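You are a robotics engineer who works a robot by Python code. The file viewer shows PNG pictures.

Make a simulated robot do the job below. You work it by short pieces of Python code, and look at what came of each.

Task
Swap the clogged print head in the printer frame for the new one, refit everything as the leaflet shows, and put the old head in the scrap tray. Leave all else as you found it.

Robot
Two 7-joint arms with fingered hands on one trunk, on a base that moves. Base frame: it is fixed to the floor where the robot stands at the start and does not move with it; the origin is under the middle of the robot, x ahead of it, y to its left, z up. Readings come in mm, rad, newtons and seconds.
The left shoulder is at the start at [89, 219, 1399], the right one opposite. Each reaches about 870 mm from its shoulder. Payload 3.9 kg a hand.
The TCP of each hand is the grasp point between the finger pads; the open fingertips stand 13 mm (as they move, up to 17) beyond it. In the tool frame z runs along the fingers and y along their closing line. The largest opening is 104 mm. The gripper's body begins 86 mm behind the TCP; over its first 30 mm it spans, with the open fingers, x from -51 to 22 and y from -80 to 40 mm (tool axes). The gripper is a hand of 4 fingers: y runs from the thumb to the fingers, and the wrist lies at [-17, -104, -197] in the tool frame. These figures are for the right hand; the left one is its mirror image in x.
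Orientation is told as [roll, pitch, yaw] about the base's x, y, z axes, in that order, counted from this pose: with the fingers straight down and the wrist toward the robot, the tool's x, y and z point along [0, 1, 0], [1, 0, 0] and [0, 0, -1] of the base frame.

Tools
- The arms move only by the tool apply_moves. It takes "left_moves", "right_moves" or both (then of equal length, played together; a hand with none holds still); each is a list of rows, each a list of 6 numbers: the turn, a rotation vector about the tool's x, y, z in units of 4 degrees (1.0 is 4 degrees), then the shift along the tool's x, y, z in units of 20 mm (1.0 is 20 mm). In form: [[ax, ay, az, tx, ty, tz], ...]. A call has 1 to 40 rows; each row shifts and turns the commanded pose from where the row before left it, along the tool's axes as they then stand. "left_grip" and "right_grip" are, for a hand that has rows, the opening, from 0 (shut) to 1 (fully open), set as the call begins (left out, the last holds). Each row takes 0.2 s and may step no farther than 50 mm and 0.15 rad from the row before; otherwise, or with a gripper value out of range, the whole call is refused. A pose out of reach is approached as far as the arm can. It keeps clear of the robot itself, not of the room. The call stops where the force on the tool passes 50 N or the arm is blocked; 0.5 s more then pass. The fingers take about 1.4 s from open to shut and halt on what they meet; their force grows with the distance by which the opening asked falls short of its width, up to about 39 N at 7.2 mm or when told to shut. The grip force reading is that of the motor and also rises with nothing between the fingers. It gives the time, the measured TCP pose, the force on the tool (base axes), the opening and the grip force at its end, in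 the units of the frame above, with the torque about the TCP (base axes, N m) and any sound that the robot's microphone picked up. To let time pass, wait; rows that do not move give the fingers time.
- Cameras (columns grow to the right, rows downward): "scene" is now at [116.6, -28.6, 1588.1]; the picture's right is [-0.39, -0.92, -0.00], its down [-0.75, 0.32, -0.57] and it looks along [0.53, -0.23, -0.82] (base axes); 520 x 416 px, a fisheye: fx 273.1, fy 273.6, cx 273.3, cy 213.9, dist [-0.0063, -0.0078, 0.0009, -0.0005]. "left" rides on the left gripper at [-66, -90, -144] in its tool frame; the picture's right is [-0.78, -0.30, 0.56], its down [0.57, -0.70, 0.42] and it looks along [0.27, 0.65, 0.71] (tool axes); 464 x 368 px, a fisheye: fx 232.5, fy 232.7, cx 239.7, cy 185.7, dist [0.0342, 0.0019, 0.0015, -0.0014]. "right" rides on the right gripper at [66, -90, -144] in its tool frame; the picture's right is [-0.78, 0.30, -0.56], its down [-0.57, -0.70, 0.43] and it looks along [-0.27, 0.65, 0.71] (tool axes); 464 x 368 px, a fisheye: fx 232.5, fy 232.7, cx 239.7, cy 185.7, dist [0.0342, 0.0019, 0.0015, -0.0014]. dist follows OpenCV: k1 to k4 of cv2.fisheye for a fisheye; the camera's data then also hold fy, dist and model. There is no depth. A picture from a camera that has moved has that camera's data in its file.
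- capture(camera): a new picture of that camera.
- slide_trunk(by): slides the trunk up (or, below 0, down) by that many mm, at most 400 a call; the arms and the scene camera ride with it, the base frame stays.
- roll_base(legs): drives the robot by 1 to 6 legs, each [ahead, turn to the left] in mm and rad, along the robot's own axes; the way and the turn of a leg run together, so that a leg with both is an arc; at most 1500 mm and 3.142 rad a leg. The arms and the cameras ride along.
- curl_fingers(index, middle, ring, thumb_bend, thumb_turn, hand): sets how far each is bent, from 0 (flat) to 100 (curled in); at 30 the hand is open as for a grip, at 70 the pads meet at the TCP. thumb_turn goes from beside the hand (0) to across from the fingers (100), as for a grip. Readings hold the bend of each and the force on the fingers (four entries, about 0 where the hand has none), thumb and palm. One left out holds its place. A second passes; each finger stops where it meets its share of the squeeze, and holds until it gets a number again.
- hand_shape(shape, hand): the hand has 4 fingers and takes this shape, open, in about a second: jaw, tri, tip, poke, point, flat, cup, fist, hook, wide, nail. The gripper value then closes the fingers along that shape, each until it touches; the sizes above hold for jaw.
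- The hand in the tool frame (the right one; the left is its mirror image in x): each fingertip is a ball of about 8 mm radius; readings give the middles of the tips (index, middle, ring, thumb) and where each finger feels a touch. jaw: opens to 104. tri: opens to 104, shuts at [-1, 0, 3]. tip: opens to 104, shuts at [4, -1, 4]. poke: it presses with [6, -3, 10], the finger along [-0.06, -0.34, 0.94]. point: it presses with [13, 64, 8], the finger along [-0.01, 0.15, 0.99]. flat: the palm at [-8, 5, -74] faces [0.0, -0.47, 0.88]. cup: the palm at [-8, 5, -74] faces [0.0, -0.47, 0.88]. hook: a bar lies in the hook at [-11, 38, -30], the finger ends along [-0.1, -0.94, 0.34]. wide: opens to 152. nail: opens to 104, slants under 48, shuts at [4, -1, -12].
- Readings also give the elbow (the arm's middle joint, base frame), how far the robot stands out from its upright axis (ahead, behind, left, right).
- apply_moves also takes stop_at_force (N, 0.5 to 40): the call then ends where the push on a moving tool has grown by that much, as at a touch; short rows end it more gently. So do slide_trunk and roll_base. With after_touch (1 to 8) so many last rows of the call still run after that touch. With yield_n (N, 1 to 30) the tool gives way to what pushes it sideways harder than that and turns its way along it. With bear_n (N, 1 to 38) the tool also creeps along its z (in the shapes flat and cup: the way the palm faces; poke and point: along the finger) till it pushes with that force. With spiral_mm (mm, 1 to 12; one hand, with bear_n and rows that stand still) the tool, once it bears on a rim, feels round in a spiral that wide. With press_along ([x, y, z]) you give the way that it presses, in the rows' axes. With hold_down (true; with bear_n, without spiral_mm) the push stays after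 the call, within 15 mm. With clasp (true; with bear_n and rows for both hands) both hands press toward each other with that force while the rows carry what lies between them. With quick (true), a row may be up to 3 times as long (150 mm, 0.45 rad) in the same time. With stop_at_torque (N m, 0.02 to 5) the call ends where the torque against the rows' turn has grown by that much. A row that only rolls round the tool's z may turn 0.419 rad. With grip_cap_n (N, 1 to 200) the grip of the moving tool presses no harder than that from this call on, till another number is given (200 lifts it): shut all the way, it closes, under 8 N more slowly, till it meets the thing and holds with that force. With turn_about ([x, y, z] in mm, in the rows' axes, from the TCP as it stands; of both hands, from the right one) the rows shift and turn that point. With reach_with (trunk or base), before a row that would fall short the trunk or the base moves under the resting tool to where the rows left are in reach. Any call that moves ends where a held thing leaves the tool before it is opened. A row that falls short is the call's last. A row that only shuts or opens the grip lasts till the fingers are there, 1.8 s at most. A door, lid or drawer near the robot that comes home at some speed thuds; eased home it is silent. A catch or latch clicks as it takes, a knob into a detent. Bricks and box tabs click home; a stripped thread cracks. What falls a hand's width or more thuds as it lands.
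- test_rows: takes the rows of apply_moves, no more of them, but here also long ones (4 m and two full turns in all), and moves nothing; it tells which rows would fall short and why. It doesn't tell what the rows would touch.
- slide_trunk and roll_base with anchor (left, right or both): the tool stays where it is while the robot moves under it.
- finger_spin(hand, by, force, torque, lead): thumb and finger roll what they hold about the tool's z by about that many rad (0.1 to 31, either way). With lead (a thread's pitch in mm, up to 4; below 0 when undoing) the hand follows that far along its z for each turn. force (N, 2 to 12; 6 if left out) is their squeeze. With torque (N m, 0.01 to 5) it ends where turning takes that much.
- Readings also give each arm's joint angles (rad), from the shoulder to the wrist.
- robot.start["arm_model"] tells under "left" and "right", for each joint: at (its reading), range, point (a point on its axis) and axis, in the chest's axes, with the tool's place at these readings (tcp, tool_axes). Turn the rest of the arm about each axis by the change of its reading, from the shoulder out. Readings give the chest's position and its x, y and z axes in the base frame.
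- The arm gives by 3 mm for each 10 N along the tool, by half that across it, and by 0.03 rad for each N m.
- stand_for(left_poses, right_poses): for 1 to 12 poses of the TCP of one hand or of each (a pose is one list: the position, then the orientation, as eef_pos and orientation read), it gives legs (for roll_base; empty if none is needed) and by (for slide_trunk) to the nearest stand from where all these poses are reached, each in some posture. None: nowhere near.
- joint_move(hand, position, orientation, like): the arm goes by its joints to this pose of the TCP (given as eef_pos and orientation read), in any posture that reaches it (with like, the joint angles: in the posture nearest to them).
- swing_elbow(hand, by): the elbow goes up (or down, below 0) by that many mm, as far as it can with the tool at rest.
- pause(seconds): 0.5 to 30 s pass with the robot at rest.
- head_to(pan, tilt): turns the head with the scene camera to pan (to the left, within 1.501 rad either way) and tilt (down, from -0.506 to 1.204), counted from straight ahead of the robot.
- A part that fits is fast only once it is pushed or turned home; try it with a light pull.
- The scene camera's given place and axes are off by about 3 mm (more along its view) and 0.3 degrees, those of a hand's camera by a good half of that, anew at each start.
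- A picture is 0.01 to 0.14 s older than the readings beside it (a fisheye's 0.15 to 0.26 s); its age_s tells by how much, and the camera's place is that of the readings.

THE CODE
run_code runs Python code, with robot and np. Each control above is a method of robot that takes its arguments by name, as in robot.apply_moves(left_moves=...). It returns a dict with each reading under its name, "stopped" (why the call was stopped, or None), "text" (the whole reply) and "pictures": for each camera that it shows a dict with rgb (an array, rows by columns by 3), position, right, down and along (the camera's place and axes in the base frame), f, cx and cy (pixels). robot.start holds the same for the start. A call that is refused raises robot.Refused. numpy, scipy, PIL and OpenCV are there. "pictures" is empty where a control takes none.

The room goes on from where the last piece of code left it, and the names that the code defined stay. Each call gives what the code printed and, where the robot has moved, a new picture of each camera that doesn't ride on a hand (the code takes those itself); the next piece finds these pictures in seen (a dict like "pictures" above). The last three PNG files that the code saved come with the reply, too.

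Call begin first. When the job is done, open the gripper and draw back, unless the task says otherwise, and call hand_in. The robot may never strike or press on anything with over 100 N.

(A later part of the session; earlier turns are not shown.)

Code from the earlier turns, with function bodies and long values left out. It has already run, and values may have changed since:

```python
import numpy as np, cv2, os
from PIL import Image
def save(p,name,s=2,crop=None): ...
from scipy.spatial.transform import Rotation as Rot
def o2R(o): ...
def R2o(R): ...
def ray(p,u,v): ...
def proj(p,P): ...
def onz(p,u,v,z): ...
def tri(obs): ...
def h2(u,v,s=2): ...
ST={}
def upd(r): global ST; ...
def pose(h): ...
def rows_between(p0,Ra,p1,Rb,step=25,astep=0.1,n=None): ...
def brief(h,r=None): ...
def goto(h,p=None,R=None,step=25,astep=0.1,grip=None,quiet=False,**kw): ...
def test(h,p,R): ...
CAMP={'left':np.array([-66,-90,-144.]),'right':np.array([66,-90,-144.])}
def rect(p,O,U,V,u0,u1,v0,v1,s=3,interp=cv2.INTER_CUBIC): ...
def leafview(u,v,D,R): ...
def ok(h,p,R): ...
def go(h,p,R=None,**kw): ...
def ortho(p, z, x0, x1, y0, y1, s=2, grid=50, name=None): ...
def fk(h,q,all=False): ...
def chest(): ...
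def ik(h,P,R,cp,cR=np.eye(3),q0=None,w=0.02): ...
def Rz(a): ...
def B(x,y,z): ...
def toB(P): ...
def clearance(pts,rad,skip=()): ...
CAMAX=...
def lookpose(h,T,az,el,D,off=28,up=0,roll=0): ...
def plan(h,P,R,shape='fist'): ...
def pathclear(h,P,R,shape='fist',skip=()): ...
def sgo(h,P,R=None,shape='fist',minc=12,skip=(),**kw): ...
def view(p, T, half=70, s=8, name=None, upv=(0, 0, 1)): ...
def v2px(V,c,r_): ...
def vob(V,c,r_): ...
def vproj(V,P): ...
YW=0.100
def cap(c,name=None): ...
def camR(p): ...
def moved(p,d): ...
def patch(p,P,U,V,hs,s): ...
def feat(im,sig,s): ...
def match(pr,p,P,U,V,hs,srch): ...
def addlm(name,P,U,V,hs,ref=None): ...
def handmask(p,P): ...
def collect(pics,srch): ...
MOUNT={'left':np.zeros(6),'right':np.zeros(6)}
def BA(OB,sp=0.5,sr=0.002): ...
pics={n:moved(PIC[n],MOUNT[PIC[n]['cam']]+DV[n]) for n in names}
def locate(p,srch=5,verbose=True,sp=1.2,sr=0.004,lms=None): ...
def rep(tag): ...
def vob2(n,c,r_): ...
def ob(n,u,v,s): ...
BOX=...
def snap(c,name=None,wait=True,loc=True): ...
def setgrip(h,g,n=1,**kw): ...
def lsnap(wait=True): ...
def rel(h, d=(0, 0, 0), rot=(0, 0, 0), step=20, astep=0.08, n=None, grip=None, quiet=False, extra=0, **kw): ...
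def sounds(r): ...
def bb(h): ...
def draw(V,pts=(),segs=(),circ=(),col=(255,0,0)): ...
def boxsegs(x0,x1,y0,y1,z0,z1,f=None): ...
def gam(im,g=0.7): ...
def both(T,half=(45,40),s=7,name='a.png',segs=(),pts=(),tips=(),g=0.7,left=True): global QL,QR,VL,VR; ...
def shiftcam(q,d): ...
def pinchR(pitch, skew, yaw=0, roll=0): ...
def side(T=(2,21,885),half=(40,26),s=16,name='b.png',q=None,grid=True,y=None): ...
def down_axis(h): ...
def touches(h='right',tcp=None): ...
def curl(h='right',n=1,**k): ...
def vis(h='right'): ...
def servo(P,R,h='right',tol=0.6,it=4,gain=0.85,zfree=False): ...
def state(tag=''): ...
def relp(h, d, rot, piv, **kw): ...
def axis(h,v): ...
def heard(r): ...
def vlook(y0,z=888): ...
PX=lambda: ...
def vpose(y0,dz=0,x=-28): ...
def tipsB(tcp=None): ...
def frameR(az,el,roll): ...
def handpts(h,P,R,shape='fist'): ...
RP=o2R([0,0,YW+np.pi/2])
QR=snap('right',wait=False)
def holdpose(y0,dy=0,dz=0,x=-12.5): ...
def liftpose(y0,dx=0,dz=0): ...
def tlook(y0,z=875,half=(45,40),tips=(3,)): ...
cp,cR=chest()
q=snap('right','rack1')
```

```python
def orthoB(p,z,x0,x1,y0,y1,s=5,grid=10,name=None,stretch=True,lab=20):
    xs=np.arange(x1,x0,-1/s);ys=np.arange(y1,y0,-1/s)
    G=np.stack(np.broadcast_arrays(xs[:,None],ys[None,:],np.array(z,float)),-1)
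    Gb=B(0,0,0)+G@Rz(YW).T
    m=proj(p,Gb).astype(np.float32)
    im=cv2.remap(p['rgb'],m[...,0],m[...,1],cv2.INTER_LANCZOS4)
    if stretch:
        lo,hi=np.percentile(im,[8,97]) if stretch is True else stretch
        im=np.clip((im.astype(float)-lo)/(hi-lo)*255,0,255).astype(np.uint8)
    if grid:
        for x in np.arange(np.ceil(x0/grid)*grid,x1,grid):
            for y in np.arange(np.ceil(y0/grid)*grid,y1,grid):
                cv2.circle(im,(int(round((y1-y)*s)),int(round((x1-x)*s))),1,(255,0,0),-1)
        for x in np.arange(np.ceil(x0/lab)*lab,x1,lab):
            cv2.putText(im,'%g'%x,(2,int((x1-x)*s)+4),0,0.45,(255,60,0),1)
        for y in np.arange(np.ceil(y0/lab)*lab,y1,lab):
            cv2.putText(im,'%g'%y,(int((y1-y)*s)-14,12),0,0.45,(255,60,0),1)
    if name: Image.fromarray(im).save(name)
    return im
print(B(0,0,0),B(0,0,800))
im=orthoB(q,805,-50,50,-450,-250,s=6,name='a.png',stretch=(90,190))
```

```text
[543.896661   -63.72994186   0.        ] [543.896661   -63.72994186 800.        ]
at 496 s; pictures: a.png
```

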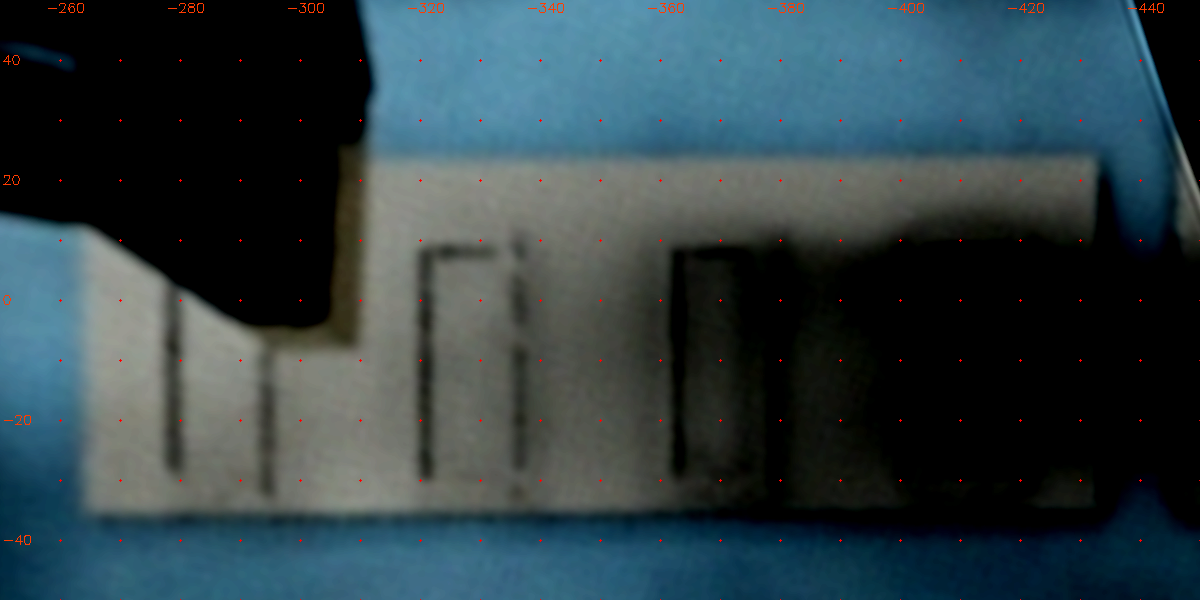

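```python
def lc(im,sig=40,k=4):
    f=im.astype(np.float32);b=cv2.GaussianBlur(f,(0,0),sig)+5
    return np.clip(128+k*128*(f.mean(2,keepdims=True)/b.mean(2,keepdims=True)-1)*np.ones(3),0,255).astype(np.uint8)
def orthoL(p,z,x0,x1,y0,y1,s=6,name=None,k=4,grid=10,lab=20):
    im=lc(orthoB(p,z,x0,x1,y0,y1,s,grid=0,stretch=False),sig=6*s,k=k)
    for x in np.arange(np.ceil(x0/grid)*grid,x1,grid):
        for y in np.arange(np.ceil(y0/grid)*grid,y1,grid):
            cv2.circle(im,(int(round((y1-y)*s)),int(round((x1-x)*s))),1,(255,0,0),-1)
    for x in np.arange(np.ceil(x0/lab)*lab,x1,lab): cv2.putText(im,'%g'%x,(2,int((x1-x)*s)+4),0,0.45,(255,60,0),1)
    for y in np.arange(np.ceil(y0/lab)*lab,y1,lab): cv2.putText(im,'%g'%y,(int((y1-y)*s)-14,12),0,0.45,(255,60,0),1)
    if name: Image.fromarray(im).save(name)
    return im
a=orthoL(q,805,-45,35,-450,-250)
print(toB(q['position']))
r=go('right',B(20,-290,865),RP,step=15)
q2=snap('right','rack2');print(toB(q2['position']),toB(q2['tcp'][0]))
b=orthoL(q2,805,-45,35,-450,-250)
Image.fromarray(np.vstack([a,b])).save('a.png')
Image.fromarray(gam(q2['rgb'],0.8)).resize((928,736),Image.LANCZOS).save('b.png')
```

```text
[ -69.89025639 -417.6631651  1045.25125204]
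right t 497.2 pos [593.5, -352.1, 864.7] ori [0.0, 0.002, 1.668] F [-0.8, 0.3, 0.0] T [0.0, -0.02, -0.02] gap 7.0 gf 9.8 stopped None
locate right 25 near 1 med 0.18 dtcp [-1.6  2.3 -0.5] drot [ 0.0004 -0.0007 -0.0017]
[ -45.47120944 -378.18400161 1011.61430135] [  19.06424612 -289.45005739  864.00521434]
at 498 s; pictures: scene, a.png, b.png
```

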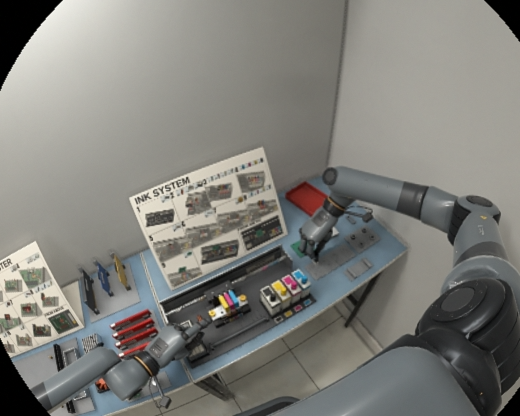

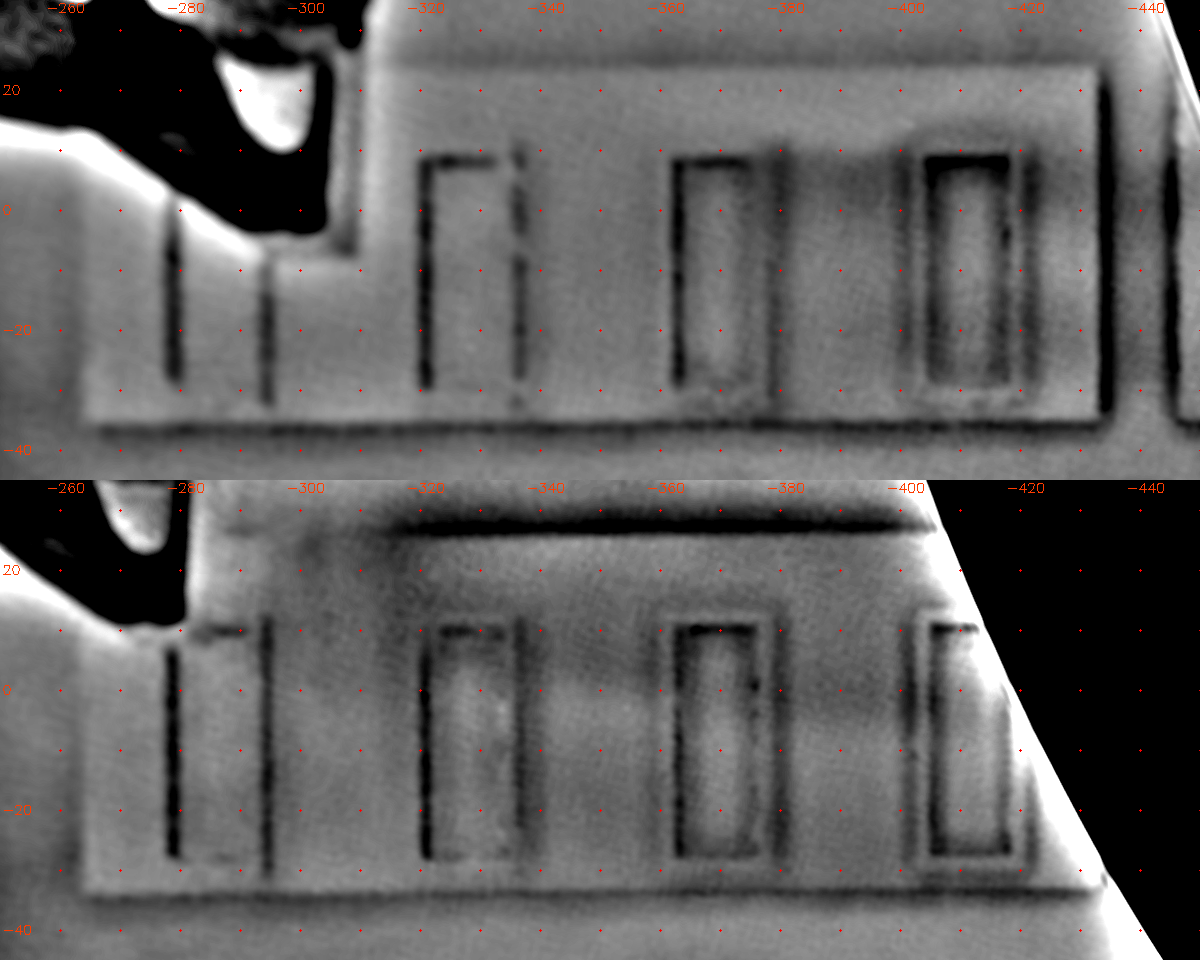

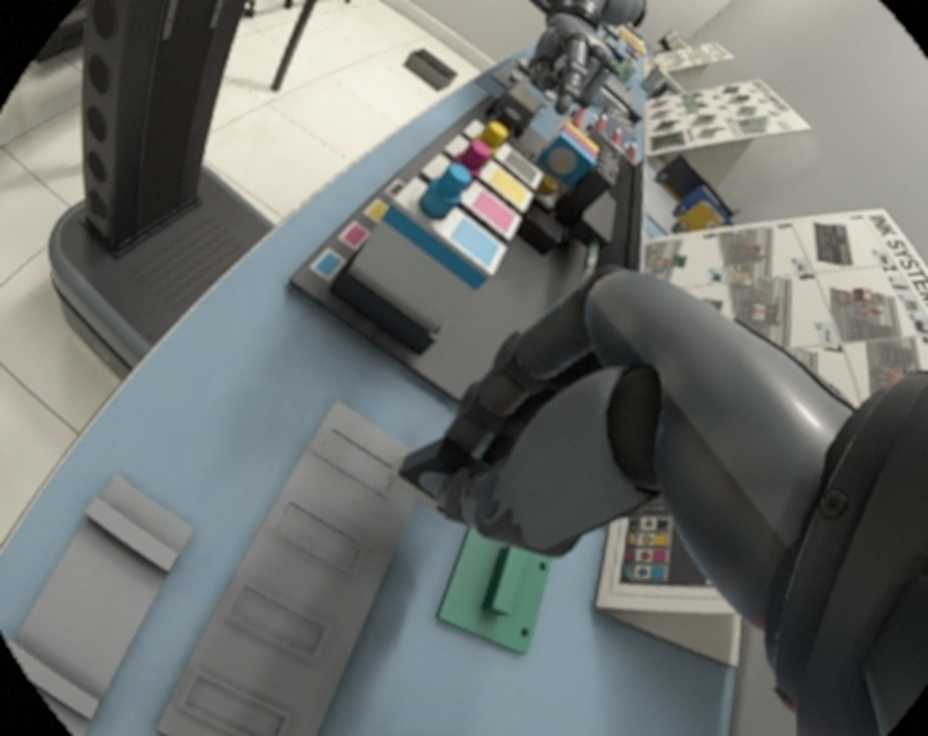

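```python
def dsegs(C,Rm,z0=0,z1=40,hx=18,hy=5.3,band=8.5):
    # C: bottom centre (base), Rm: axes in base
    c=lambda x,y,z:C+Rm@np.array([x,y,z],float)
    s=[]
    for z in (z0,band,z1):
        s+=[(c(-hx,-hy,z),c(hx,-hy,z)),(c(-hx,-hy,z),c(-hx,hy,z))]
    s+=[(c(-hx,-hy,z0),c(-hx,-hy,z1)),(c(-hx,hy,z0),c(-hx,hy,z1)),(c(hx,-hy,z0),c(hx,-hy,z1)),(c(-hx,hy,z1),c(hx,hy,z1))]
    return s
def dshow(q,off,rot=(0,0,0),name='a.png',s=14,half=(35,30),g=0.55,extra=()):
    P,R=q['tcp'];Rh=R@RP.T  # hand deviation
    Rm=Rh@Rz(YW)@Rot.from_rotvec(rot).as_matrix();C=P+Rh@Rz(YW)@np.array(off,float)
    V=view(q,C+Rm@[0,0,15],half,s);V['im']=gam(V['im'],g);im0=V['im'].copy()
    draw(V,segs=dsegs(C,Rm)+list(extra))
    Image.fromarray(np.hstack([im0,V['im']])).save(name);return C,Rm
C,Rm=dshow(q2,(0.3,-0.5,-37),(0,0,0.04),s=10)
```

```text
at 498 s; pictures: a.png
```

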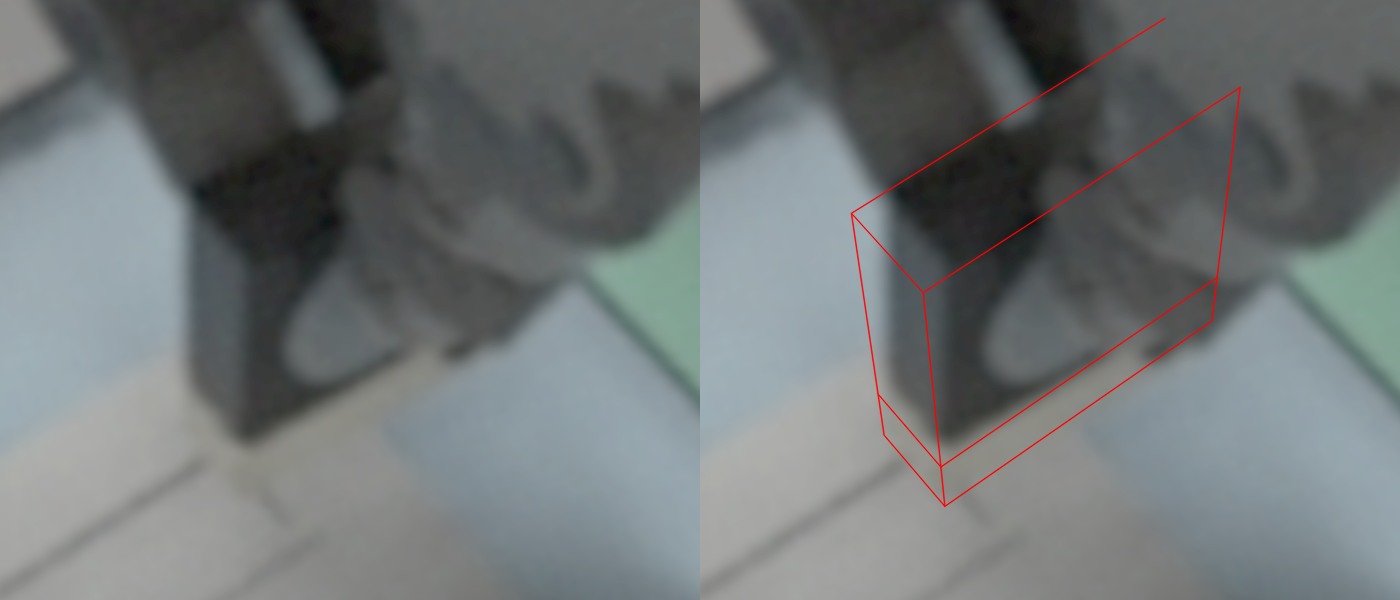

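```python
P,R=QR['tcp']
def dmodel(tcp,off,rot):
    P,R=tcp;Rh=R@RP.T
    return P+Rh@Rz(YW)@np.array(off,float),Rh@Rz(YW)@Rot.from_rotvec(rot).as_matrix()
def dsegsL(C,Rm,hx=18,hy=5.3,band=8.5):
    c=lambda x,y,z:C+Rm@np.array([x,y,z],float);s=[]
    for z in (0,band,40): s+=[(c(-hx,hy,z),c(hx,hy,z)),(c(-hx,-hy,z),c(-hx,hy,z))]
    s+=[(c(-hx,-hy,0),c(-hx,-hy,40)),(c(-hx,hy,0),c(-hx,hy,40)),(c(hx,hy,0),c(hx,hy,40))]
    return s
C,Rm=dmodel(QR['tcp'],(0.3,-0.5,-37),(0,0,0.04))
VLd=view(QL,C+Rm@[0,0,20],(30,30),11);VLd['im']=gam(VLd['im'],0.6);a=VLd['im'].copy();draw(VLd,segs=dsegsL(C,Rm))
Image.fromarray(np.hstack([a,VLd['im']])).save('a.png')
VRd=view(QR,C+Rm@[0,0,15],(30,30),11);VRd['im']=gam(VRd['im'],0.55);a=VRd['im'].copy();draw(VRd,segs=dsegs(C,Rm))
Image.fromarray(np.hstack([a,VRd['im']])).save('b.png')
```

```text
at 498 s; pictures: a.png, b.png
```

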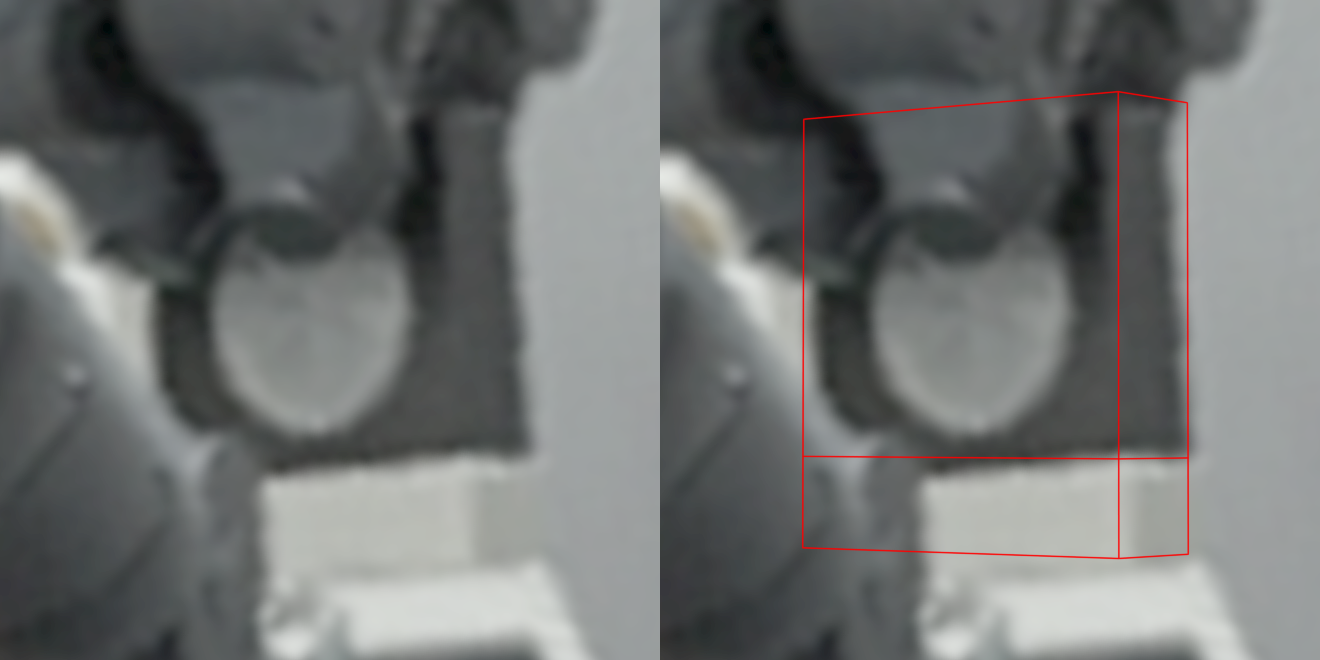

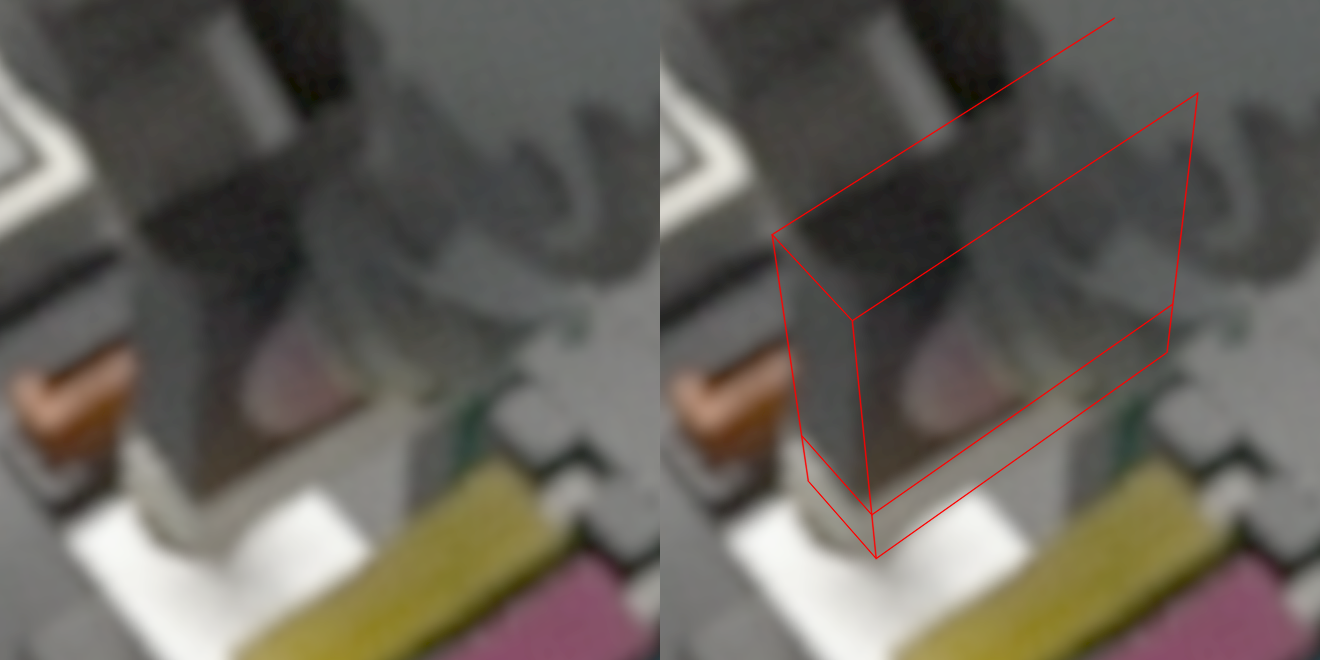

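```python
from scipy.optimize import least_squares
def dfit(obs,x0=(0,0,-37,0,0,0),w=(3,2,3,0.15,0.2,0.15)):
    # obs: (V,tcp,px,pt) or (V,tcp,px,pt,pt2) for a point on the line pt-pt2
    x0=np.array(x0,float)
    def res(x):
        o=[]
        for ob in obs:
            V,tcp,px,pt=ob[:4];C,Rm=dmodel(tcp,x[:3],x[3:])
            a=np.array(vproj(V,C+Rm@np.array(pt,float)))
            if len(ob)==4:o+=list((a-px)/V['s'])
            else:
                b=np.array(vproj(V,C+Rm@np.array(ob[4],float)));d=(b-a)/np.linalg.norm(b-a);e=np.array(px)-a
                o.append((d[0]*e[1]-d[1]*e[0])/V['s'])
        return np.r_[np.array(o)/0.4,(x-x0)/np.array(w)]
    s=least_squares(res,x0);print('off',s.x[:3].round(2),'rot',s.x[3:].round(3),'res',(s.fun[:-6]*0.4).round(1));return s.x
C,Rm=dmodel(q2['tcp'],(0.3,-0.5,-37),(0,0,0.04));V2=view(q2,C+Rm@[0,0,15],(35,30),10)
t1=QR['tcp'];t2=q2['tcp']
obsL=[(VLd,t1,(440,108),(-18,5.3,40)),(VLd,t1,(505,112),(-18,-5.3,40)),(VLd,t1,(468,457),(-18,5.3,8.5)),(VLd,t1,(530,458),(-18,-5.3,8.5)),(VLd,t1,(265,478),(-18,5.3,8.5),(18,5.3,8.5)),(VLd,t1,(157,300),(18,5.3,8.5),(18,5.3,40))]
obsR1=[(VRd,t1,(198,497),(-18,-5.3,8.5)),(VRd,t1,(360,405),(-18,-5.3,8.5),(18,-5.3,8.5)),(VRd,t1,(137,222),(-18,5.3,40)),(VRd,t1,(135,430),(-18,5.3,8.5))]
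obsR2=[(V2,t2,(193,192),(-18,5.3,40)),(V2,t2,(245,258),(-18,-5.3,40)),(V2,t2,(192,385),(-18,5.3,8.5)),(V2,t2,(245,443),(-18,-5.3,8.5)),(V2,t2,(400,352),(-18,-5.3,8.5),(18,-5.3,8.5))]
x=dfit(obsL+obsR1);x=dfit(obsR2);x=dfit(obsL+obsR2)
C,Rm=dshow(q2,x[:3],x[3:],s=10)
```

```text
off [ -1.2    0.14 -38.68] rot [ 0.037  0.087 -0.001] res [-0.2 -1.2  0.6 -0.2 -1.2  0.1 -0.1  0.3 -0.1  1.2 -0.2  1.5 -0.9 -0.1  0.  -0.4 -0. ]
off [  2.45   1.8  -41.73] rot [-0.011  0.072  0.023] res [-1.  -0.6  0.7  0.4 -0.3 -0.7  0.4  0.6 -0.4]
off [  0.1   -1.09 -38.2 ] rot [ 0.003  0.079 -0.001] res [-1.1 -1.4 -0.3 -0.8 -1.6 -0.1 -0.5 -0.2 -0.5  1.8 -1.1  0.2  0.5  1.7 -0.9  0.3 -0.3  2.  -1.7]
at 498 s; pictures: a.png
```

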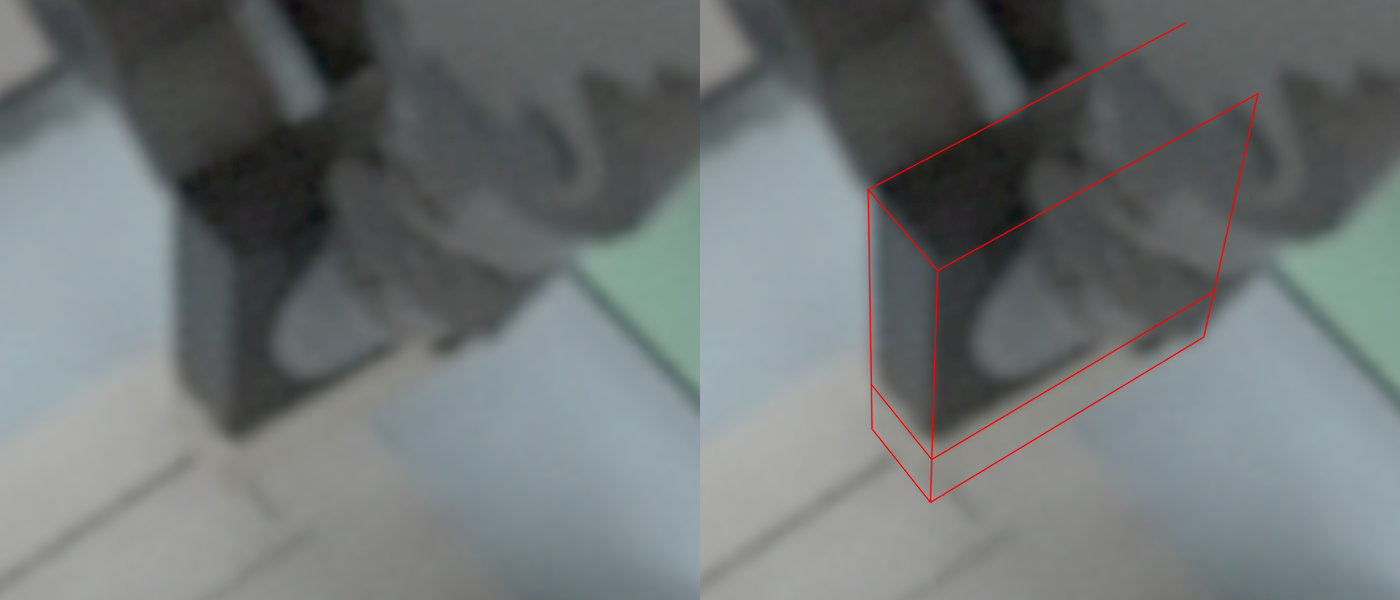

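```python
def dfit2(groups,dims0=(5.3,8.5,40),wd=(0.5,2,1.5),x0=(0,0,-37,0,0,0),w=(3,1,3,0.15,0.2,0.15)):
    x0=np.array(x0,float);dims0=np.array(dims0,float);n=len(groups)
    def mp(pt,d): return np.array([pt[0],np.sign(pt[1])*d[0],{0:0,8.5:d[1],40:d[2]}[pt[2]]])
    def res(z):
        o=[];d=z[:3]
        for g,obs in enumerate(groups):
            x=z[3+6*g:9+6*g]
            for ob in obs:
                V,tcp,px,pt=ob[:4];C,Rm=dmodel(tcp,x[:3],x[3:])
                a=np.array(vproj(V,C+Rm@mp(pt,d)))
                if len(ob)==4:o+=list((a-px)/V['s'])
                else:
                    b=np.array(vproj(V,C+Rm@mp(ob[4],d)));dd=(b-a)/np.linalg.norm(b-a);e=np.array(px)-a
                    o.append((dd[0]*e[1]-dd[1]*e[0])/V['s'])
        return np.r_[np.array(o)/0.4,(d-dims0)/np.array(wd),((z[3:].reshape(n,6)-x0)/np.array(w)).ravel()]
    s=least_squares(res,np.r_[dims0,np.tile(x0,n)]);print('dims',s.x[:3].round(2));print(s.x[3:].reshape(n,6).round(3));print('res',(s.fun[:-3-6*n]*0.4).round(1));return s.x
z=dfit2([obsL+obsR1,obsR2])
# seated yellow in both views
Vy=view(QL,B(-10,0,870),(35,30),10);Vy['im']=gam(Vy['im'],0.7)
Vz=view(QR,B(0,-10,875),(35,30),10);Vz['im']=gam(Vz['im'],0.7)
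for V in (Vy,Vz):
    for y0 in (7,-21):
        draw(V,segs=(dsegsL if V is Vy else dsegs)(B(0,y0,850.5),Rz(YW),hy=5.0,band=10))
Image.fromarray(np.hstack([Vy['im'],Vz['im']])).save('a.png')
```

```text
dims [ 4.45  8.69 39.17]
[[ -1.216  -0.561 -38.447   0.008   0.085  -0.022]
 [  1.329  -0.254 -38.486  -0.014   0.08    0.011]]
res [-0.1 -0.4 -0.2  0.  -0.6 -0.2 -0.5 -0.3 -0.3  0.5 -0.7  0.7 -0.4 -0.1  0.6  0.1  0.4 -0.3  0.   0.3 -0.   0.1 -0.2 -0.1  0.2 -0. ]
at 498 s; pictures: a.png
```

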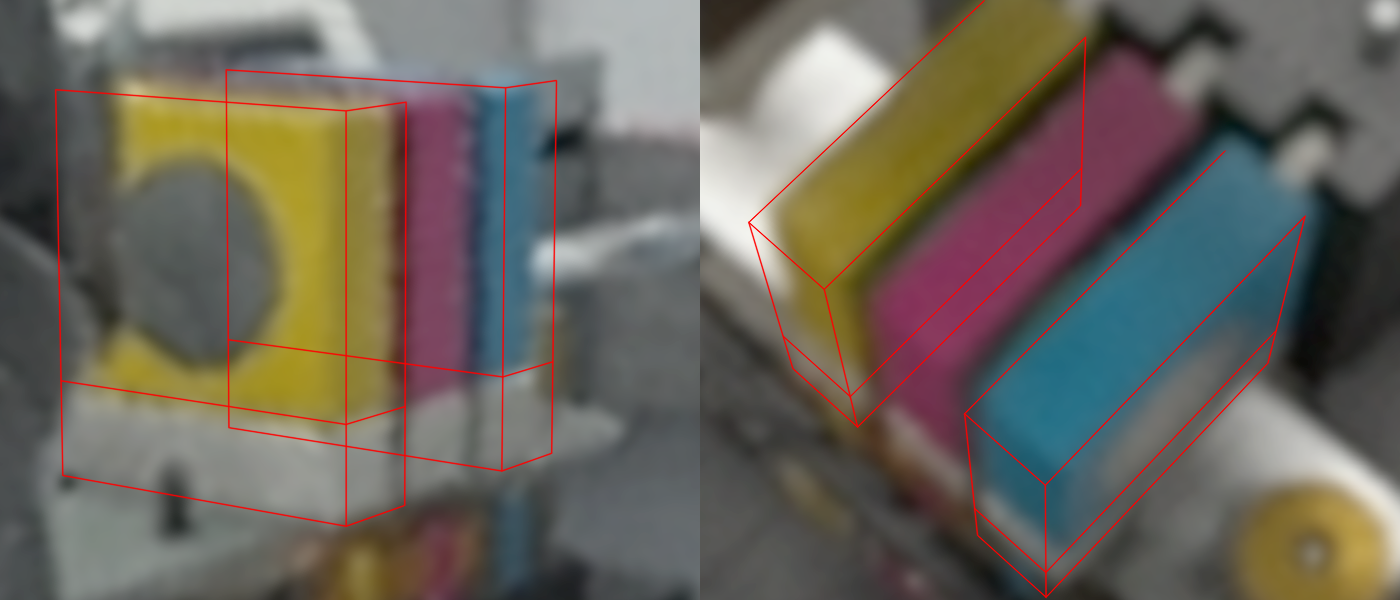

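```python
def handfor(Cb,off,rot,rotB=(0,0,0)):
    # hand pose that puts the damper's bottom centre at bench point Cb, upright
    Rh=Rz(YW)@Rot.from_rotvec(rotB).as_matrix()@Rot.from_rotvec(rot).as_matrix().T@Rz(YW).T
    return B(*Cb)-Rh@Rz(YW)@np.array(off,float),Rh@RP
DOFF=np.array([1.3,-0.3,-38.5]);DROT=np.array([-0.01,0.08,0.01])
P,R=handfor((-7.5,-287.4,812),DOFF,DROT)
r=go('right',P,R,step=10,stop_at_force=4)
def pocketsegs(x,y,z=805.5,hx=19.5,hy=6.5): return boxsegs(x-hx,x+hx,y-hy,y+hy,z,z)
def racklook(py,name='a.png'):
    global qk
    qk=snap('right')
    C,Rm=dmodel(qk['tcp'],DOFF,DROT);print('damper bottom vis',toB(C).round(1),'rot',Rot.from_matrix(Rz(YW).T@Rm).as_rotvec().round(3))
    V=view(qk,C+Rm@[0,0,10],(35,32),10);V['im']=gam(V['im'],0.7);im0=lc(V['im'],60,2)
    draw(V,segs=dsegs(C,Rm,hy=4.8,band=9));draw(V,segs=pocketsegs(-9,py),col=(0,0,255))
    Image.fromarray(np.hstack([im0,V['im']])).save(name)
    orthoL(qk,805,-45,35,py-120,py+40,name='b.png')
racklook(-285.6)
```

```text
right t 499.6 pos [559.9, -349.7, 852.4] ori [-0.076, -0.013, 1.669] F [0.6, 0.6, -0.4] T [-0.01, 0.04, 0.01] gap 7.0 gf 9.8 stopped None
locate right 20 near 2 med 0.2 dtcp [-0.8  1.5  1.5] drot [-0.0003  0.0012 -0.0034]
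damper bottom vis [  -9.1 -284.3  815.5] rot [0.002 0.005 0.005]
at 500 s; pictures: scene, a.png, b.png
```

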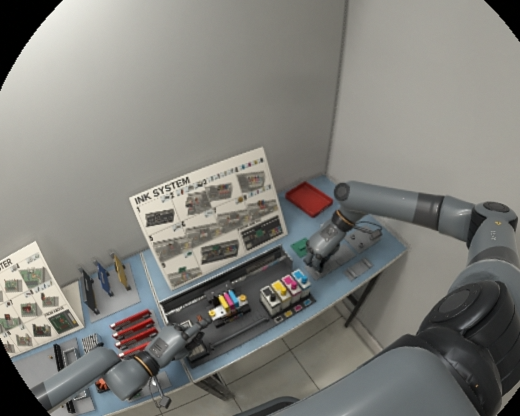

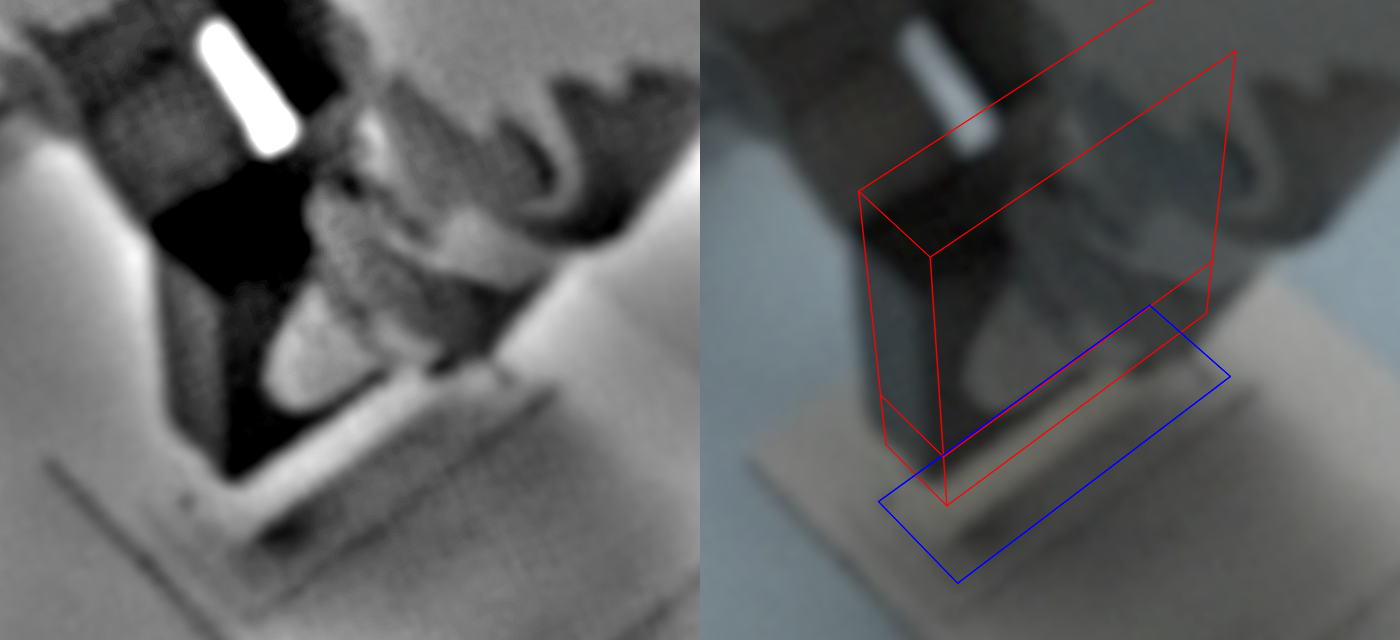

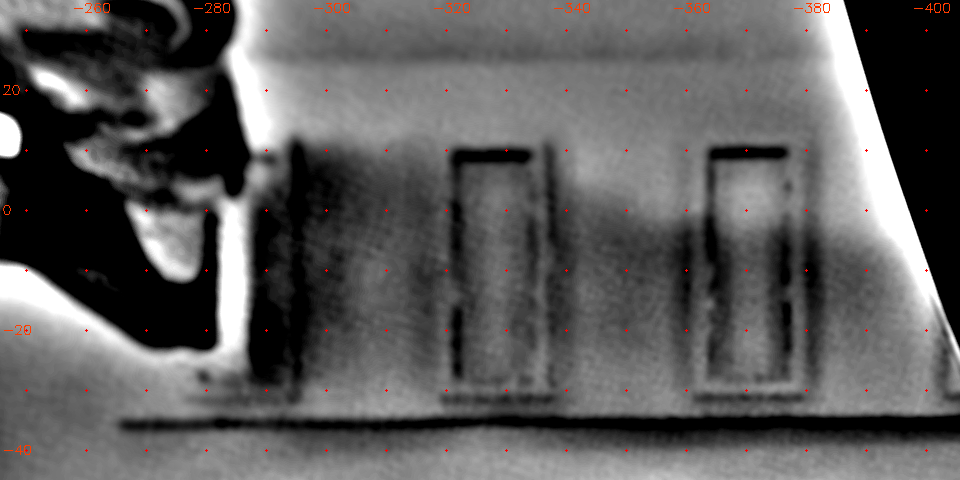

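```python
ims=[]
for p in (QR,q,q2,qk):
    im=gam(cv2.resize(p['rgb'][200:275,185:255],None,fx=5,fy=5,interpolation=cv2.INTER_LANCZOS4),0.6)
    im[::50,::50]=(255,0,0);im[1::50,::50]=(255,0,0);im[::50,1::50]=(255,0,0);im[1::50,1::50]=(255,0,0)
    ims.append(im)
    P,R=p['tcp'];print((R.T@(p['position']-P)).round(2),(R.T@p['along']).round(4),proj(p,P+R@np.array([0,0,30.])).round(1))
Image.fromarray(np.hstack(ims)).save('a.png')
```

```text
[  65.01  -88.89 -145.79] [-0.2592  0.6489  0.7154] [217.  242.8]
[  64.32  -89.23 -145.91] [-0.2598  0.6475  0.7164] [216.4 241.6]
[  63.88  -89.27 -147.57] [-0.2597  0.648   0.716 ] [215.  241.9]
[  65.54  -90.12 -144.61] [-0.2596  0.6495  0.7147] [218.3 241.7]
at 500 s; pictures: a.png
```

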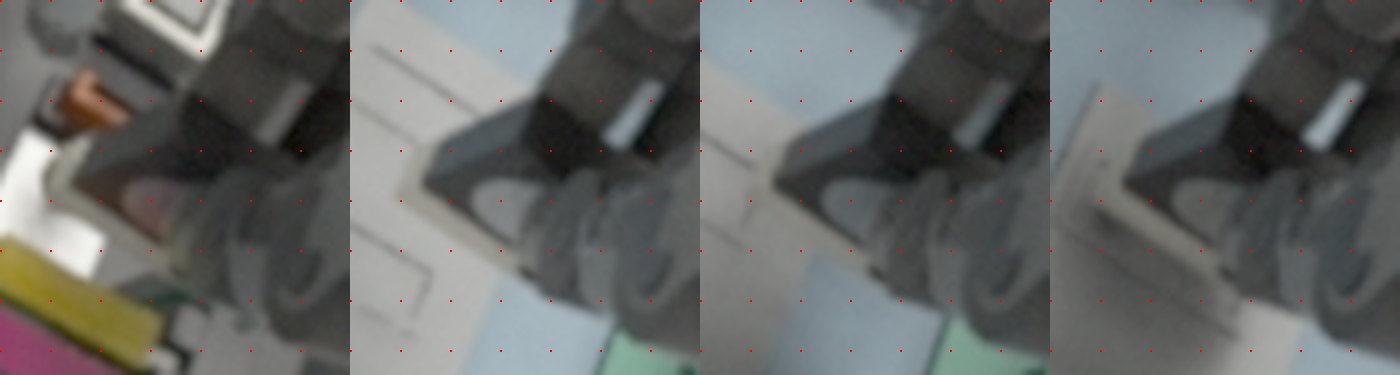

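```python
CT={}
for c in ('left','right'):
    Ps=[];Rs=[]
    for k,p in pics.items():
        if p.get('cam')==c and 'tcp' in p:
            P,R=p['tcp'];Ps.append(R.T@(p['position']-P));Rs.append(R.T@camR(p))
    Ps=np.array(Ps);Rm_=Rot.from_matrix(np.array(Rs)).mean()
    print(c,len(Ps),Ps.mean(0).round(2),Ps.std(0).round(2),(Rot.from_matrix(np.array(Rs))*Rm_.inv()).as_rotvec().std(0).round(4))
    CT[c]=(Ps.mean(0),Rm_.as_matrix())
print(MOUNT,CAMP,CAMAX)
```

```text
left 10 [ -69.78  -88.03 -142.86] [1.09 0.6  0.86] [0.0008 0.0012 0.001 ]
right 3 [  64.53  -89.16 -146.52] [0.64 0.13 0.75] [0.001  0.0003 0.0004]
{'left': array([ 2.39853346, -2.92871402,  0.86804358, -0.00215314,  0.00079626, -0.00306421]), 'right': array([ 1.81711744, -0.91861691, -1.24439531,  0.00154948, -0.00515456,  0.00035148])} {'left': array([ -66.,  -90., -144.]), 'right': array([  66.,  -90., -144.])} {'left': array([[-0.7764, -0.2954,  0.5567],
       [ 0.5719, -0.7015,  0.4253],
       [ 0.2649,  0.6486,  0.7136]]), 'right': array([[-0.7764,  0.2954, -0.5567],
       [-0.5719, -0.7015,  0.4253],
       [-0.2649,  0.6486,  0.7136]])}
at 500 s; pictures: none, as the robot has not moved
```

```python
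for c in ('left','right'):
    M=CAMAX[c].T;u,s_,vt=np.linalg.svd(M);M=u@vt
    Pn=CAMP[c]+M@MOUNT[c][:3];Rn=M@Rot.from_rotvec(MOUNT[c][3:]).as_matrix()
    print(c,Pn.round(2),CT[c][0].round(2),Rot.from_matrix(CT[c][1]@Rn.T).as_rotvec().round(4))
    CT[c]=(Pn,Rn)
def camtcp(q):
    Pn,Rn=CT[q['cam']];R=camR(q)@Rn.T;return q['position']-R@Pn,R
_locate=locate
def locate(p,*a,**k):
    q=_locate(p,*a,**k);q['tcp']=camtcp(q);return q
for p in (QR,QL,q,q2,qk): p['tcp']=camtcp(p)
t1=QR['tcp'];t2=q2['tcp']
obsL=[(o[0],t1)+tuple(o[2:]) for o in obsL];obsR1=[(o[0],t1)+tuple(o[2:]) for o in obsR1];obsR2=[(o[0],t2)+tuple(o[2:]) for o in obsR2]
z=dfit2([obsL+obsR1+obsR2])
DOFF=z[3:6];DROT=z[6:9]
racklook(-285.6)
```

```text
left [ -69.31  -88.09 -143.29] [ -69.78  -88.03 -142.86] [0.     0.0001 0.001 ]
right [  65.44  -89.63 -146.29] [  64.53  -89.16 -146.52] [ 0.0004 -0.0011 -0.0011]
dims [ 4.41  8.91 39.48]
[[ -1.14   -1.52  -38.118   0.003   0.081  -0.01 ]]
res [-0.1 -0.5 -0.4 -0.1 -0.6 -0.2 -0.6 -0.3 -0.3  0.7 -0.4  0.7 -0.3  0.1  0.5  0.4  0.5 -0.3  0.1  0.1  0.3 -0.2 -0.2 -0.6  0.3 -0.2]
locate right 20 near 2 med 0.2 dtcp [-0.8  1.4  1.5] drot [-0.0004  0.0013 -0.0035]
damper bottom vis [ -11.5 -285.6  814.2] rot [ 0.018  0.007 -0.014]
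at 501 s; pictures: scene, a.png, b.png
```

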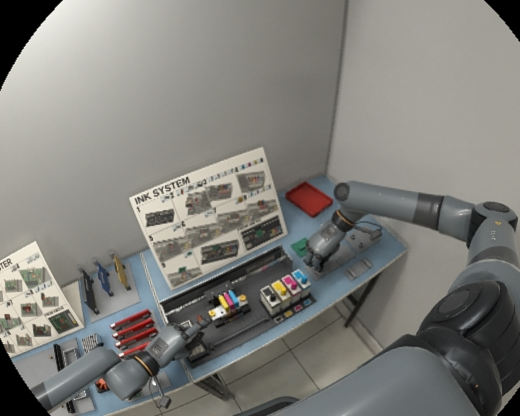

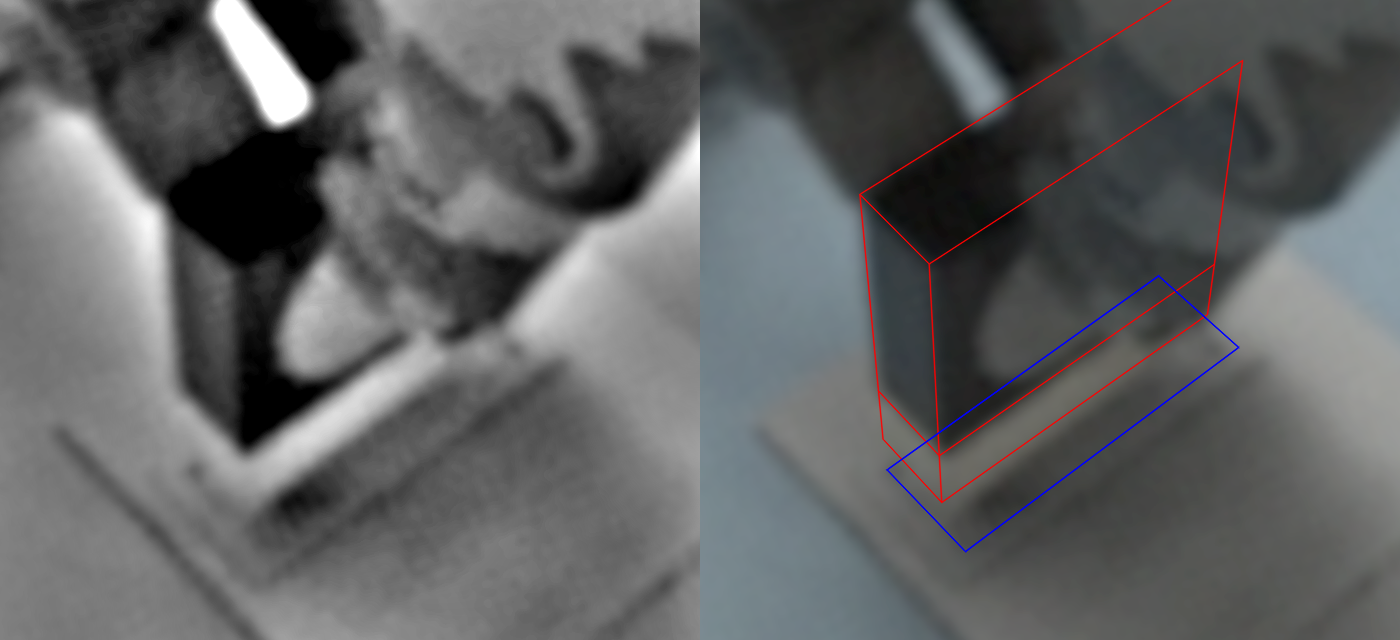

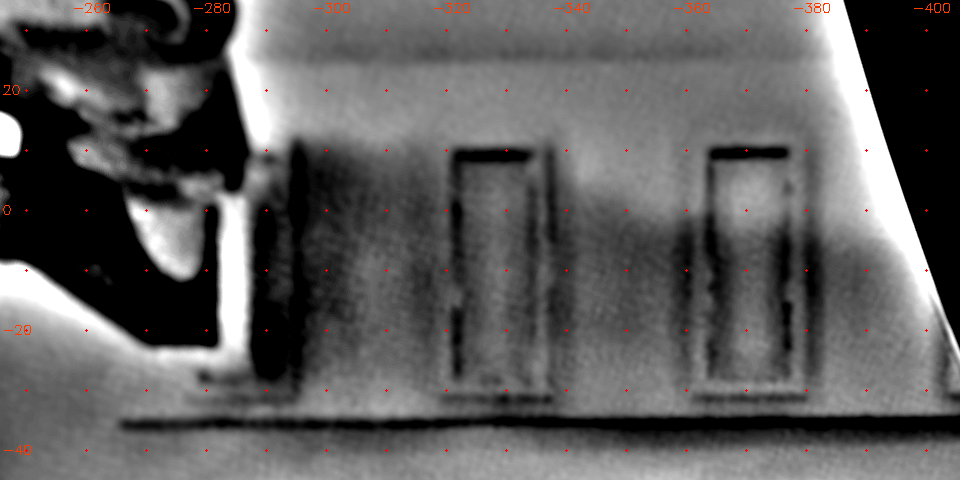

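```python
r=rel('right',(1.8,-0.2,-5),n=3,extra=1)
racklook(-285.8)
```

```text
right B [  -8.3 -287.5  846.8] ori [-0.075 -0.013  1.57 ] F [-0.1  0.2 -0.4] T [ 0.03 -0.02 -0.02] gap 7.0 gf 10.2 ff [4.7, 4.8, 0.0, 0.0, 9.5, 0.0] stop: None
   >> right joints allow a turn about the tool's z of: [0.873, -2.269]
locate right 23 near 2 med 0.26 dtcp [-2.8  1.9  1.1] drot [ 0.0009  0.0012 -0.0023]
damper bottom vis [  -8.1 -286.3  809.2] rot [ 0.019  0.007 -0.013]
at 502 s; pictures: scene, a.png, b.png
```

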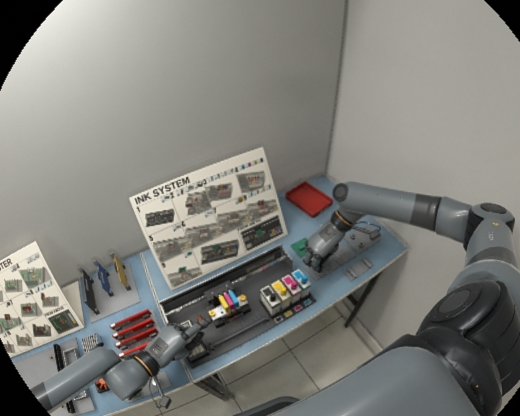

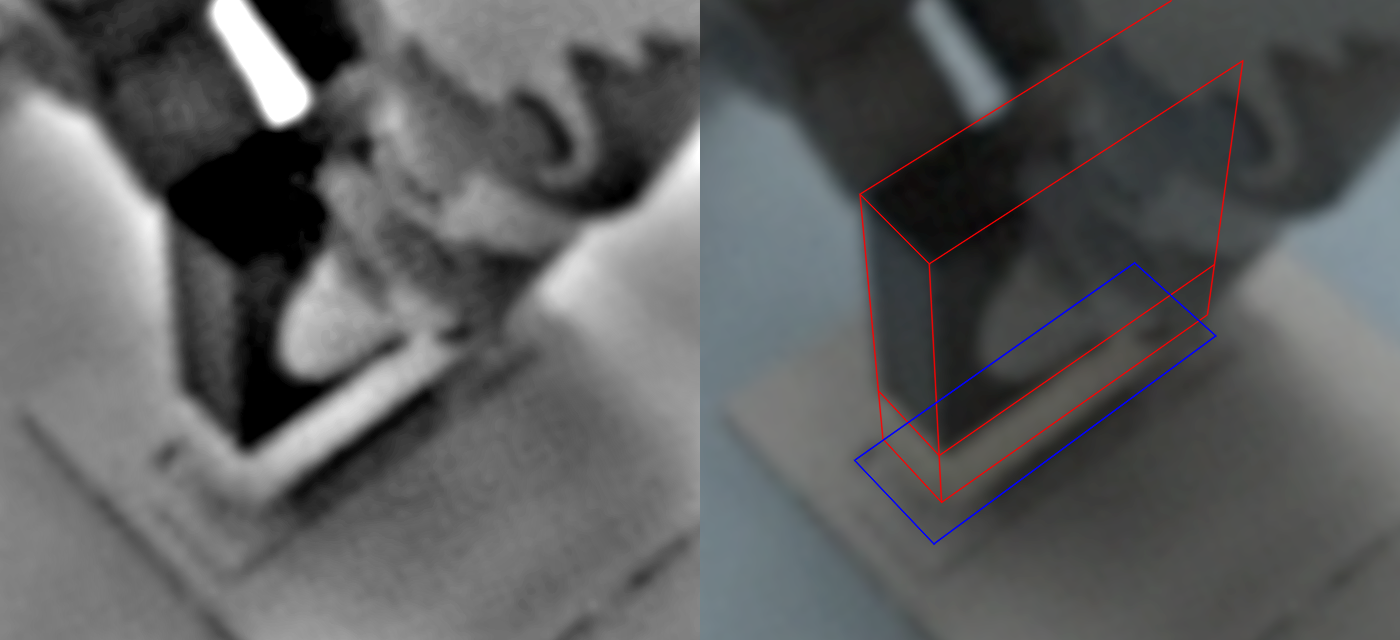

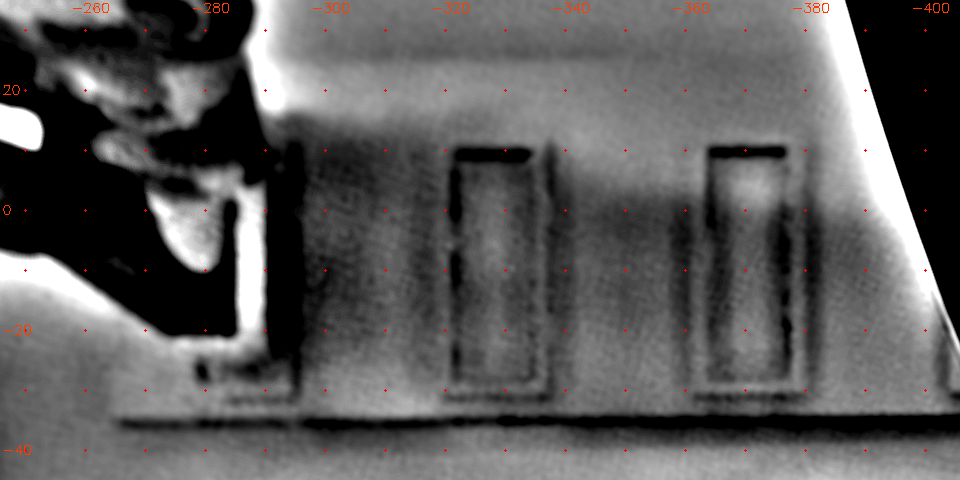

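```python
r=rel('right',(-1.1,0.3,-1),n=1,extra=1)
r=rel('right',(0,0,-9),n=9,stop_at_force=2)
state()
racklook(-285.8)
```

```text
right B [ -11.1 -286.2  845.1] ori [-0.076 -0.013  1.57 ] F [ 0.1 -1.2 -1. ] T [ 0.01 -0.01  0.01] gap 7.0 gf 9.9 ff [4.7, 4.8, 0.0, 0.0, 9.5, 0.0] stop: None
   >> right joints allow a turn about the tool's z of: [0.873, -2.269]
right B [ -10.5 -285.6  843.2] ori [-0.076 -0.013  1.57 ] F [-1.4 -1.2  0.2] T [ 0.05  0.   -0.03] gap 7.2 gf 10.1 ff [5.1, 4.4, 0.0, 0.1, 9.7, 0.0] stop: stopped in row 5 (right hand): the force on the tool changed by as much as was asked; the commanded pose now lies on the row's line, as far along as the tool got
   >> right joints allow a turn about the tool's z of: [0.873, -2.269]
   >> stopped in row 5 (right hand): the force on the tool changed by as much as was asked; the commanded pose now lies on the row's line, as far along as the tool got
right B [ -10.3 -285.5  843.2] ori [-0.076 -0.013  1.57 ] F [ 0.3 -0.6  0.1] T [0.01 0.04 0.03] gap 7.2 gf 10.0 ff [5.2, 4.5, 0.1, 0.0, 9.6, 0.1] stop: None
      touch [[-18.1, -280.7, 839.4], [0.1, -280.3, 839.7], None, [-9.5, -291.2, 840.1]] tips [7.9, 9.3, 3.0] [0.0, -11.9, 2.9] [69.0, 68.0, 100.0, 67.0, 100.0]
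locate right 21 near 2 med 0.21 dtcp [-1.5  1.8 -0. ] drot [ 0.0021 -0.0007 -0.0043]
damper bottom vis [  -9.4 -284.9  805. ] rot [ 0.02   0.005 -0.015]
at 505 s; pictures: scene, a.png, b.png
```

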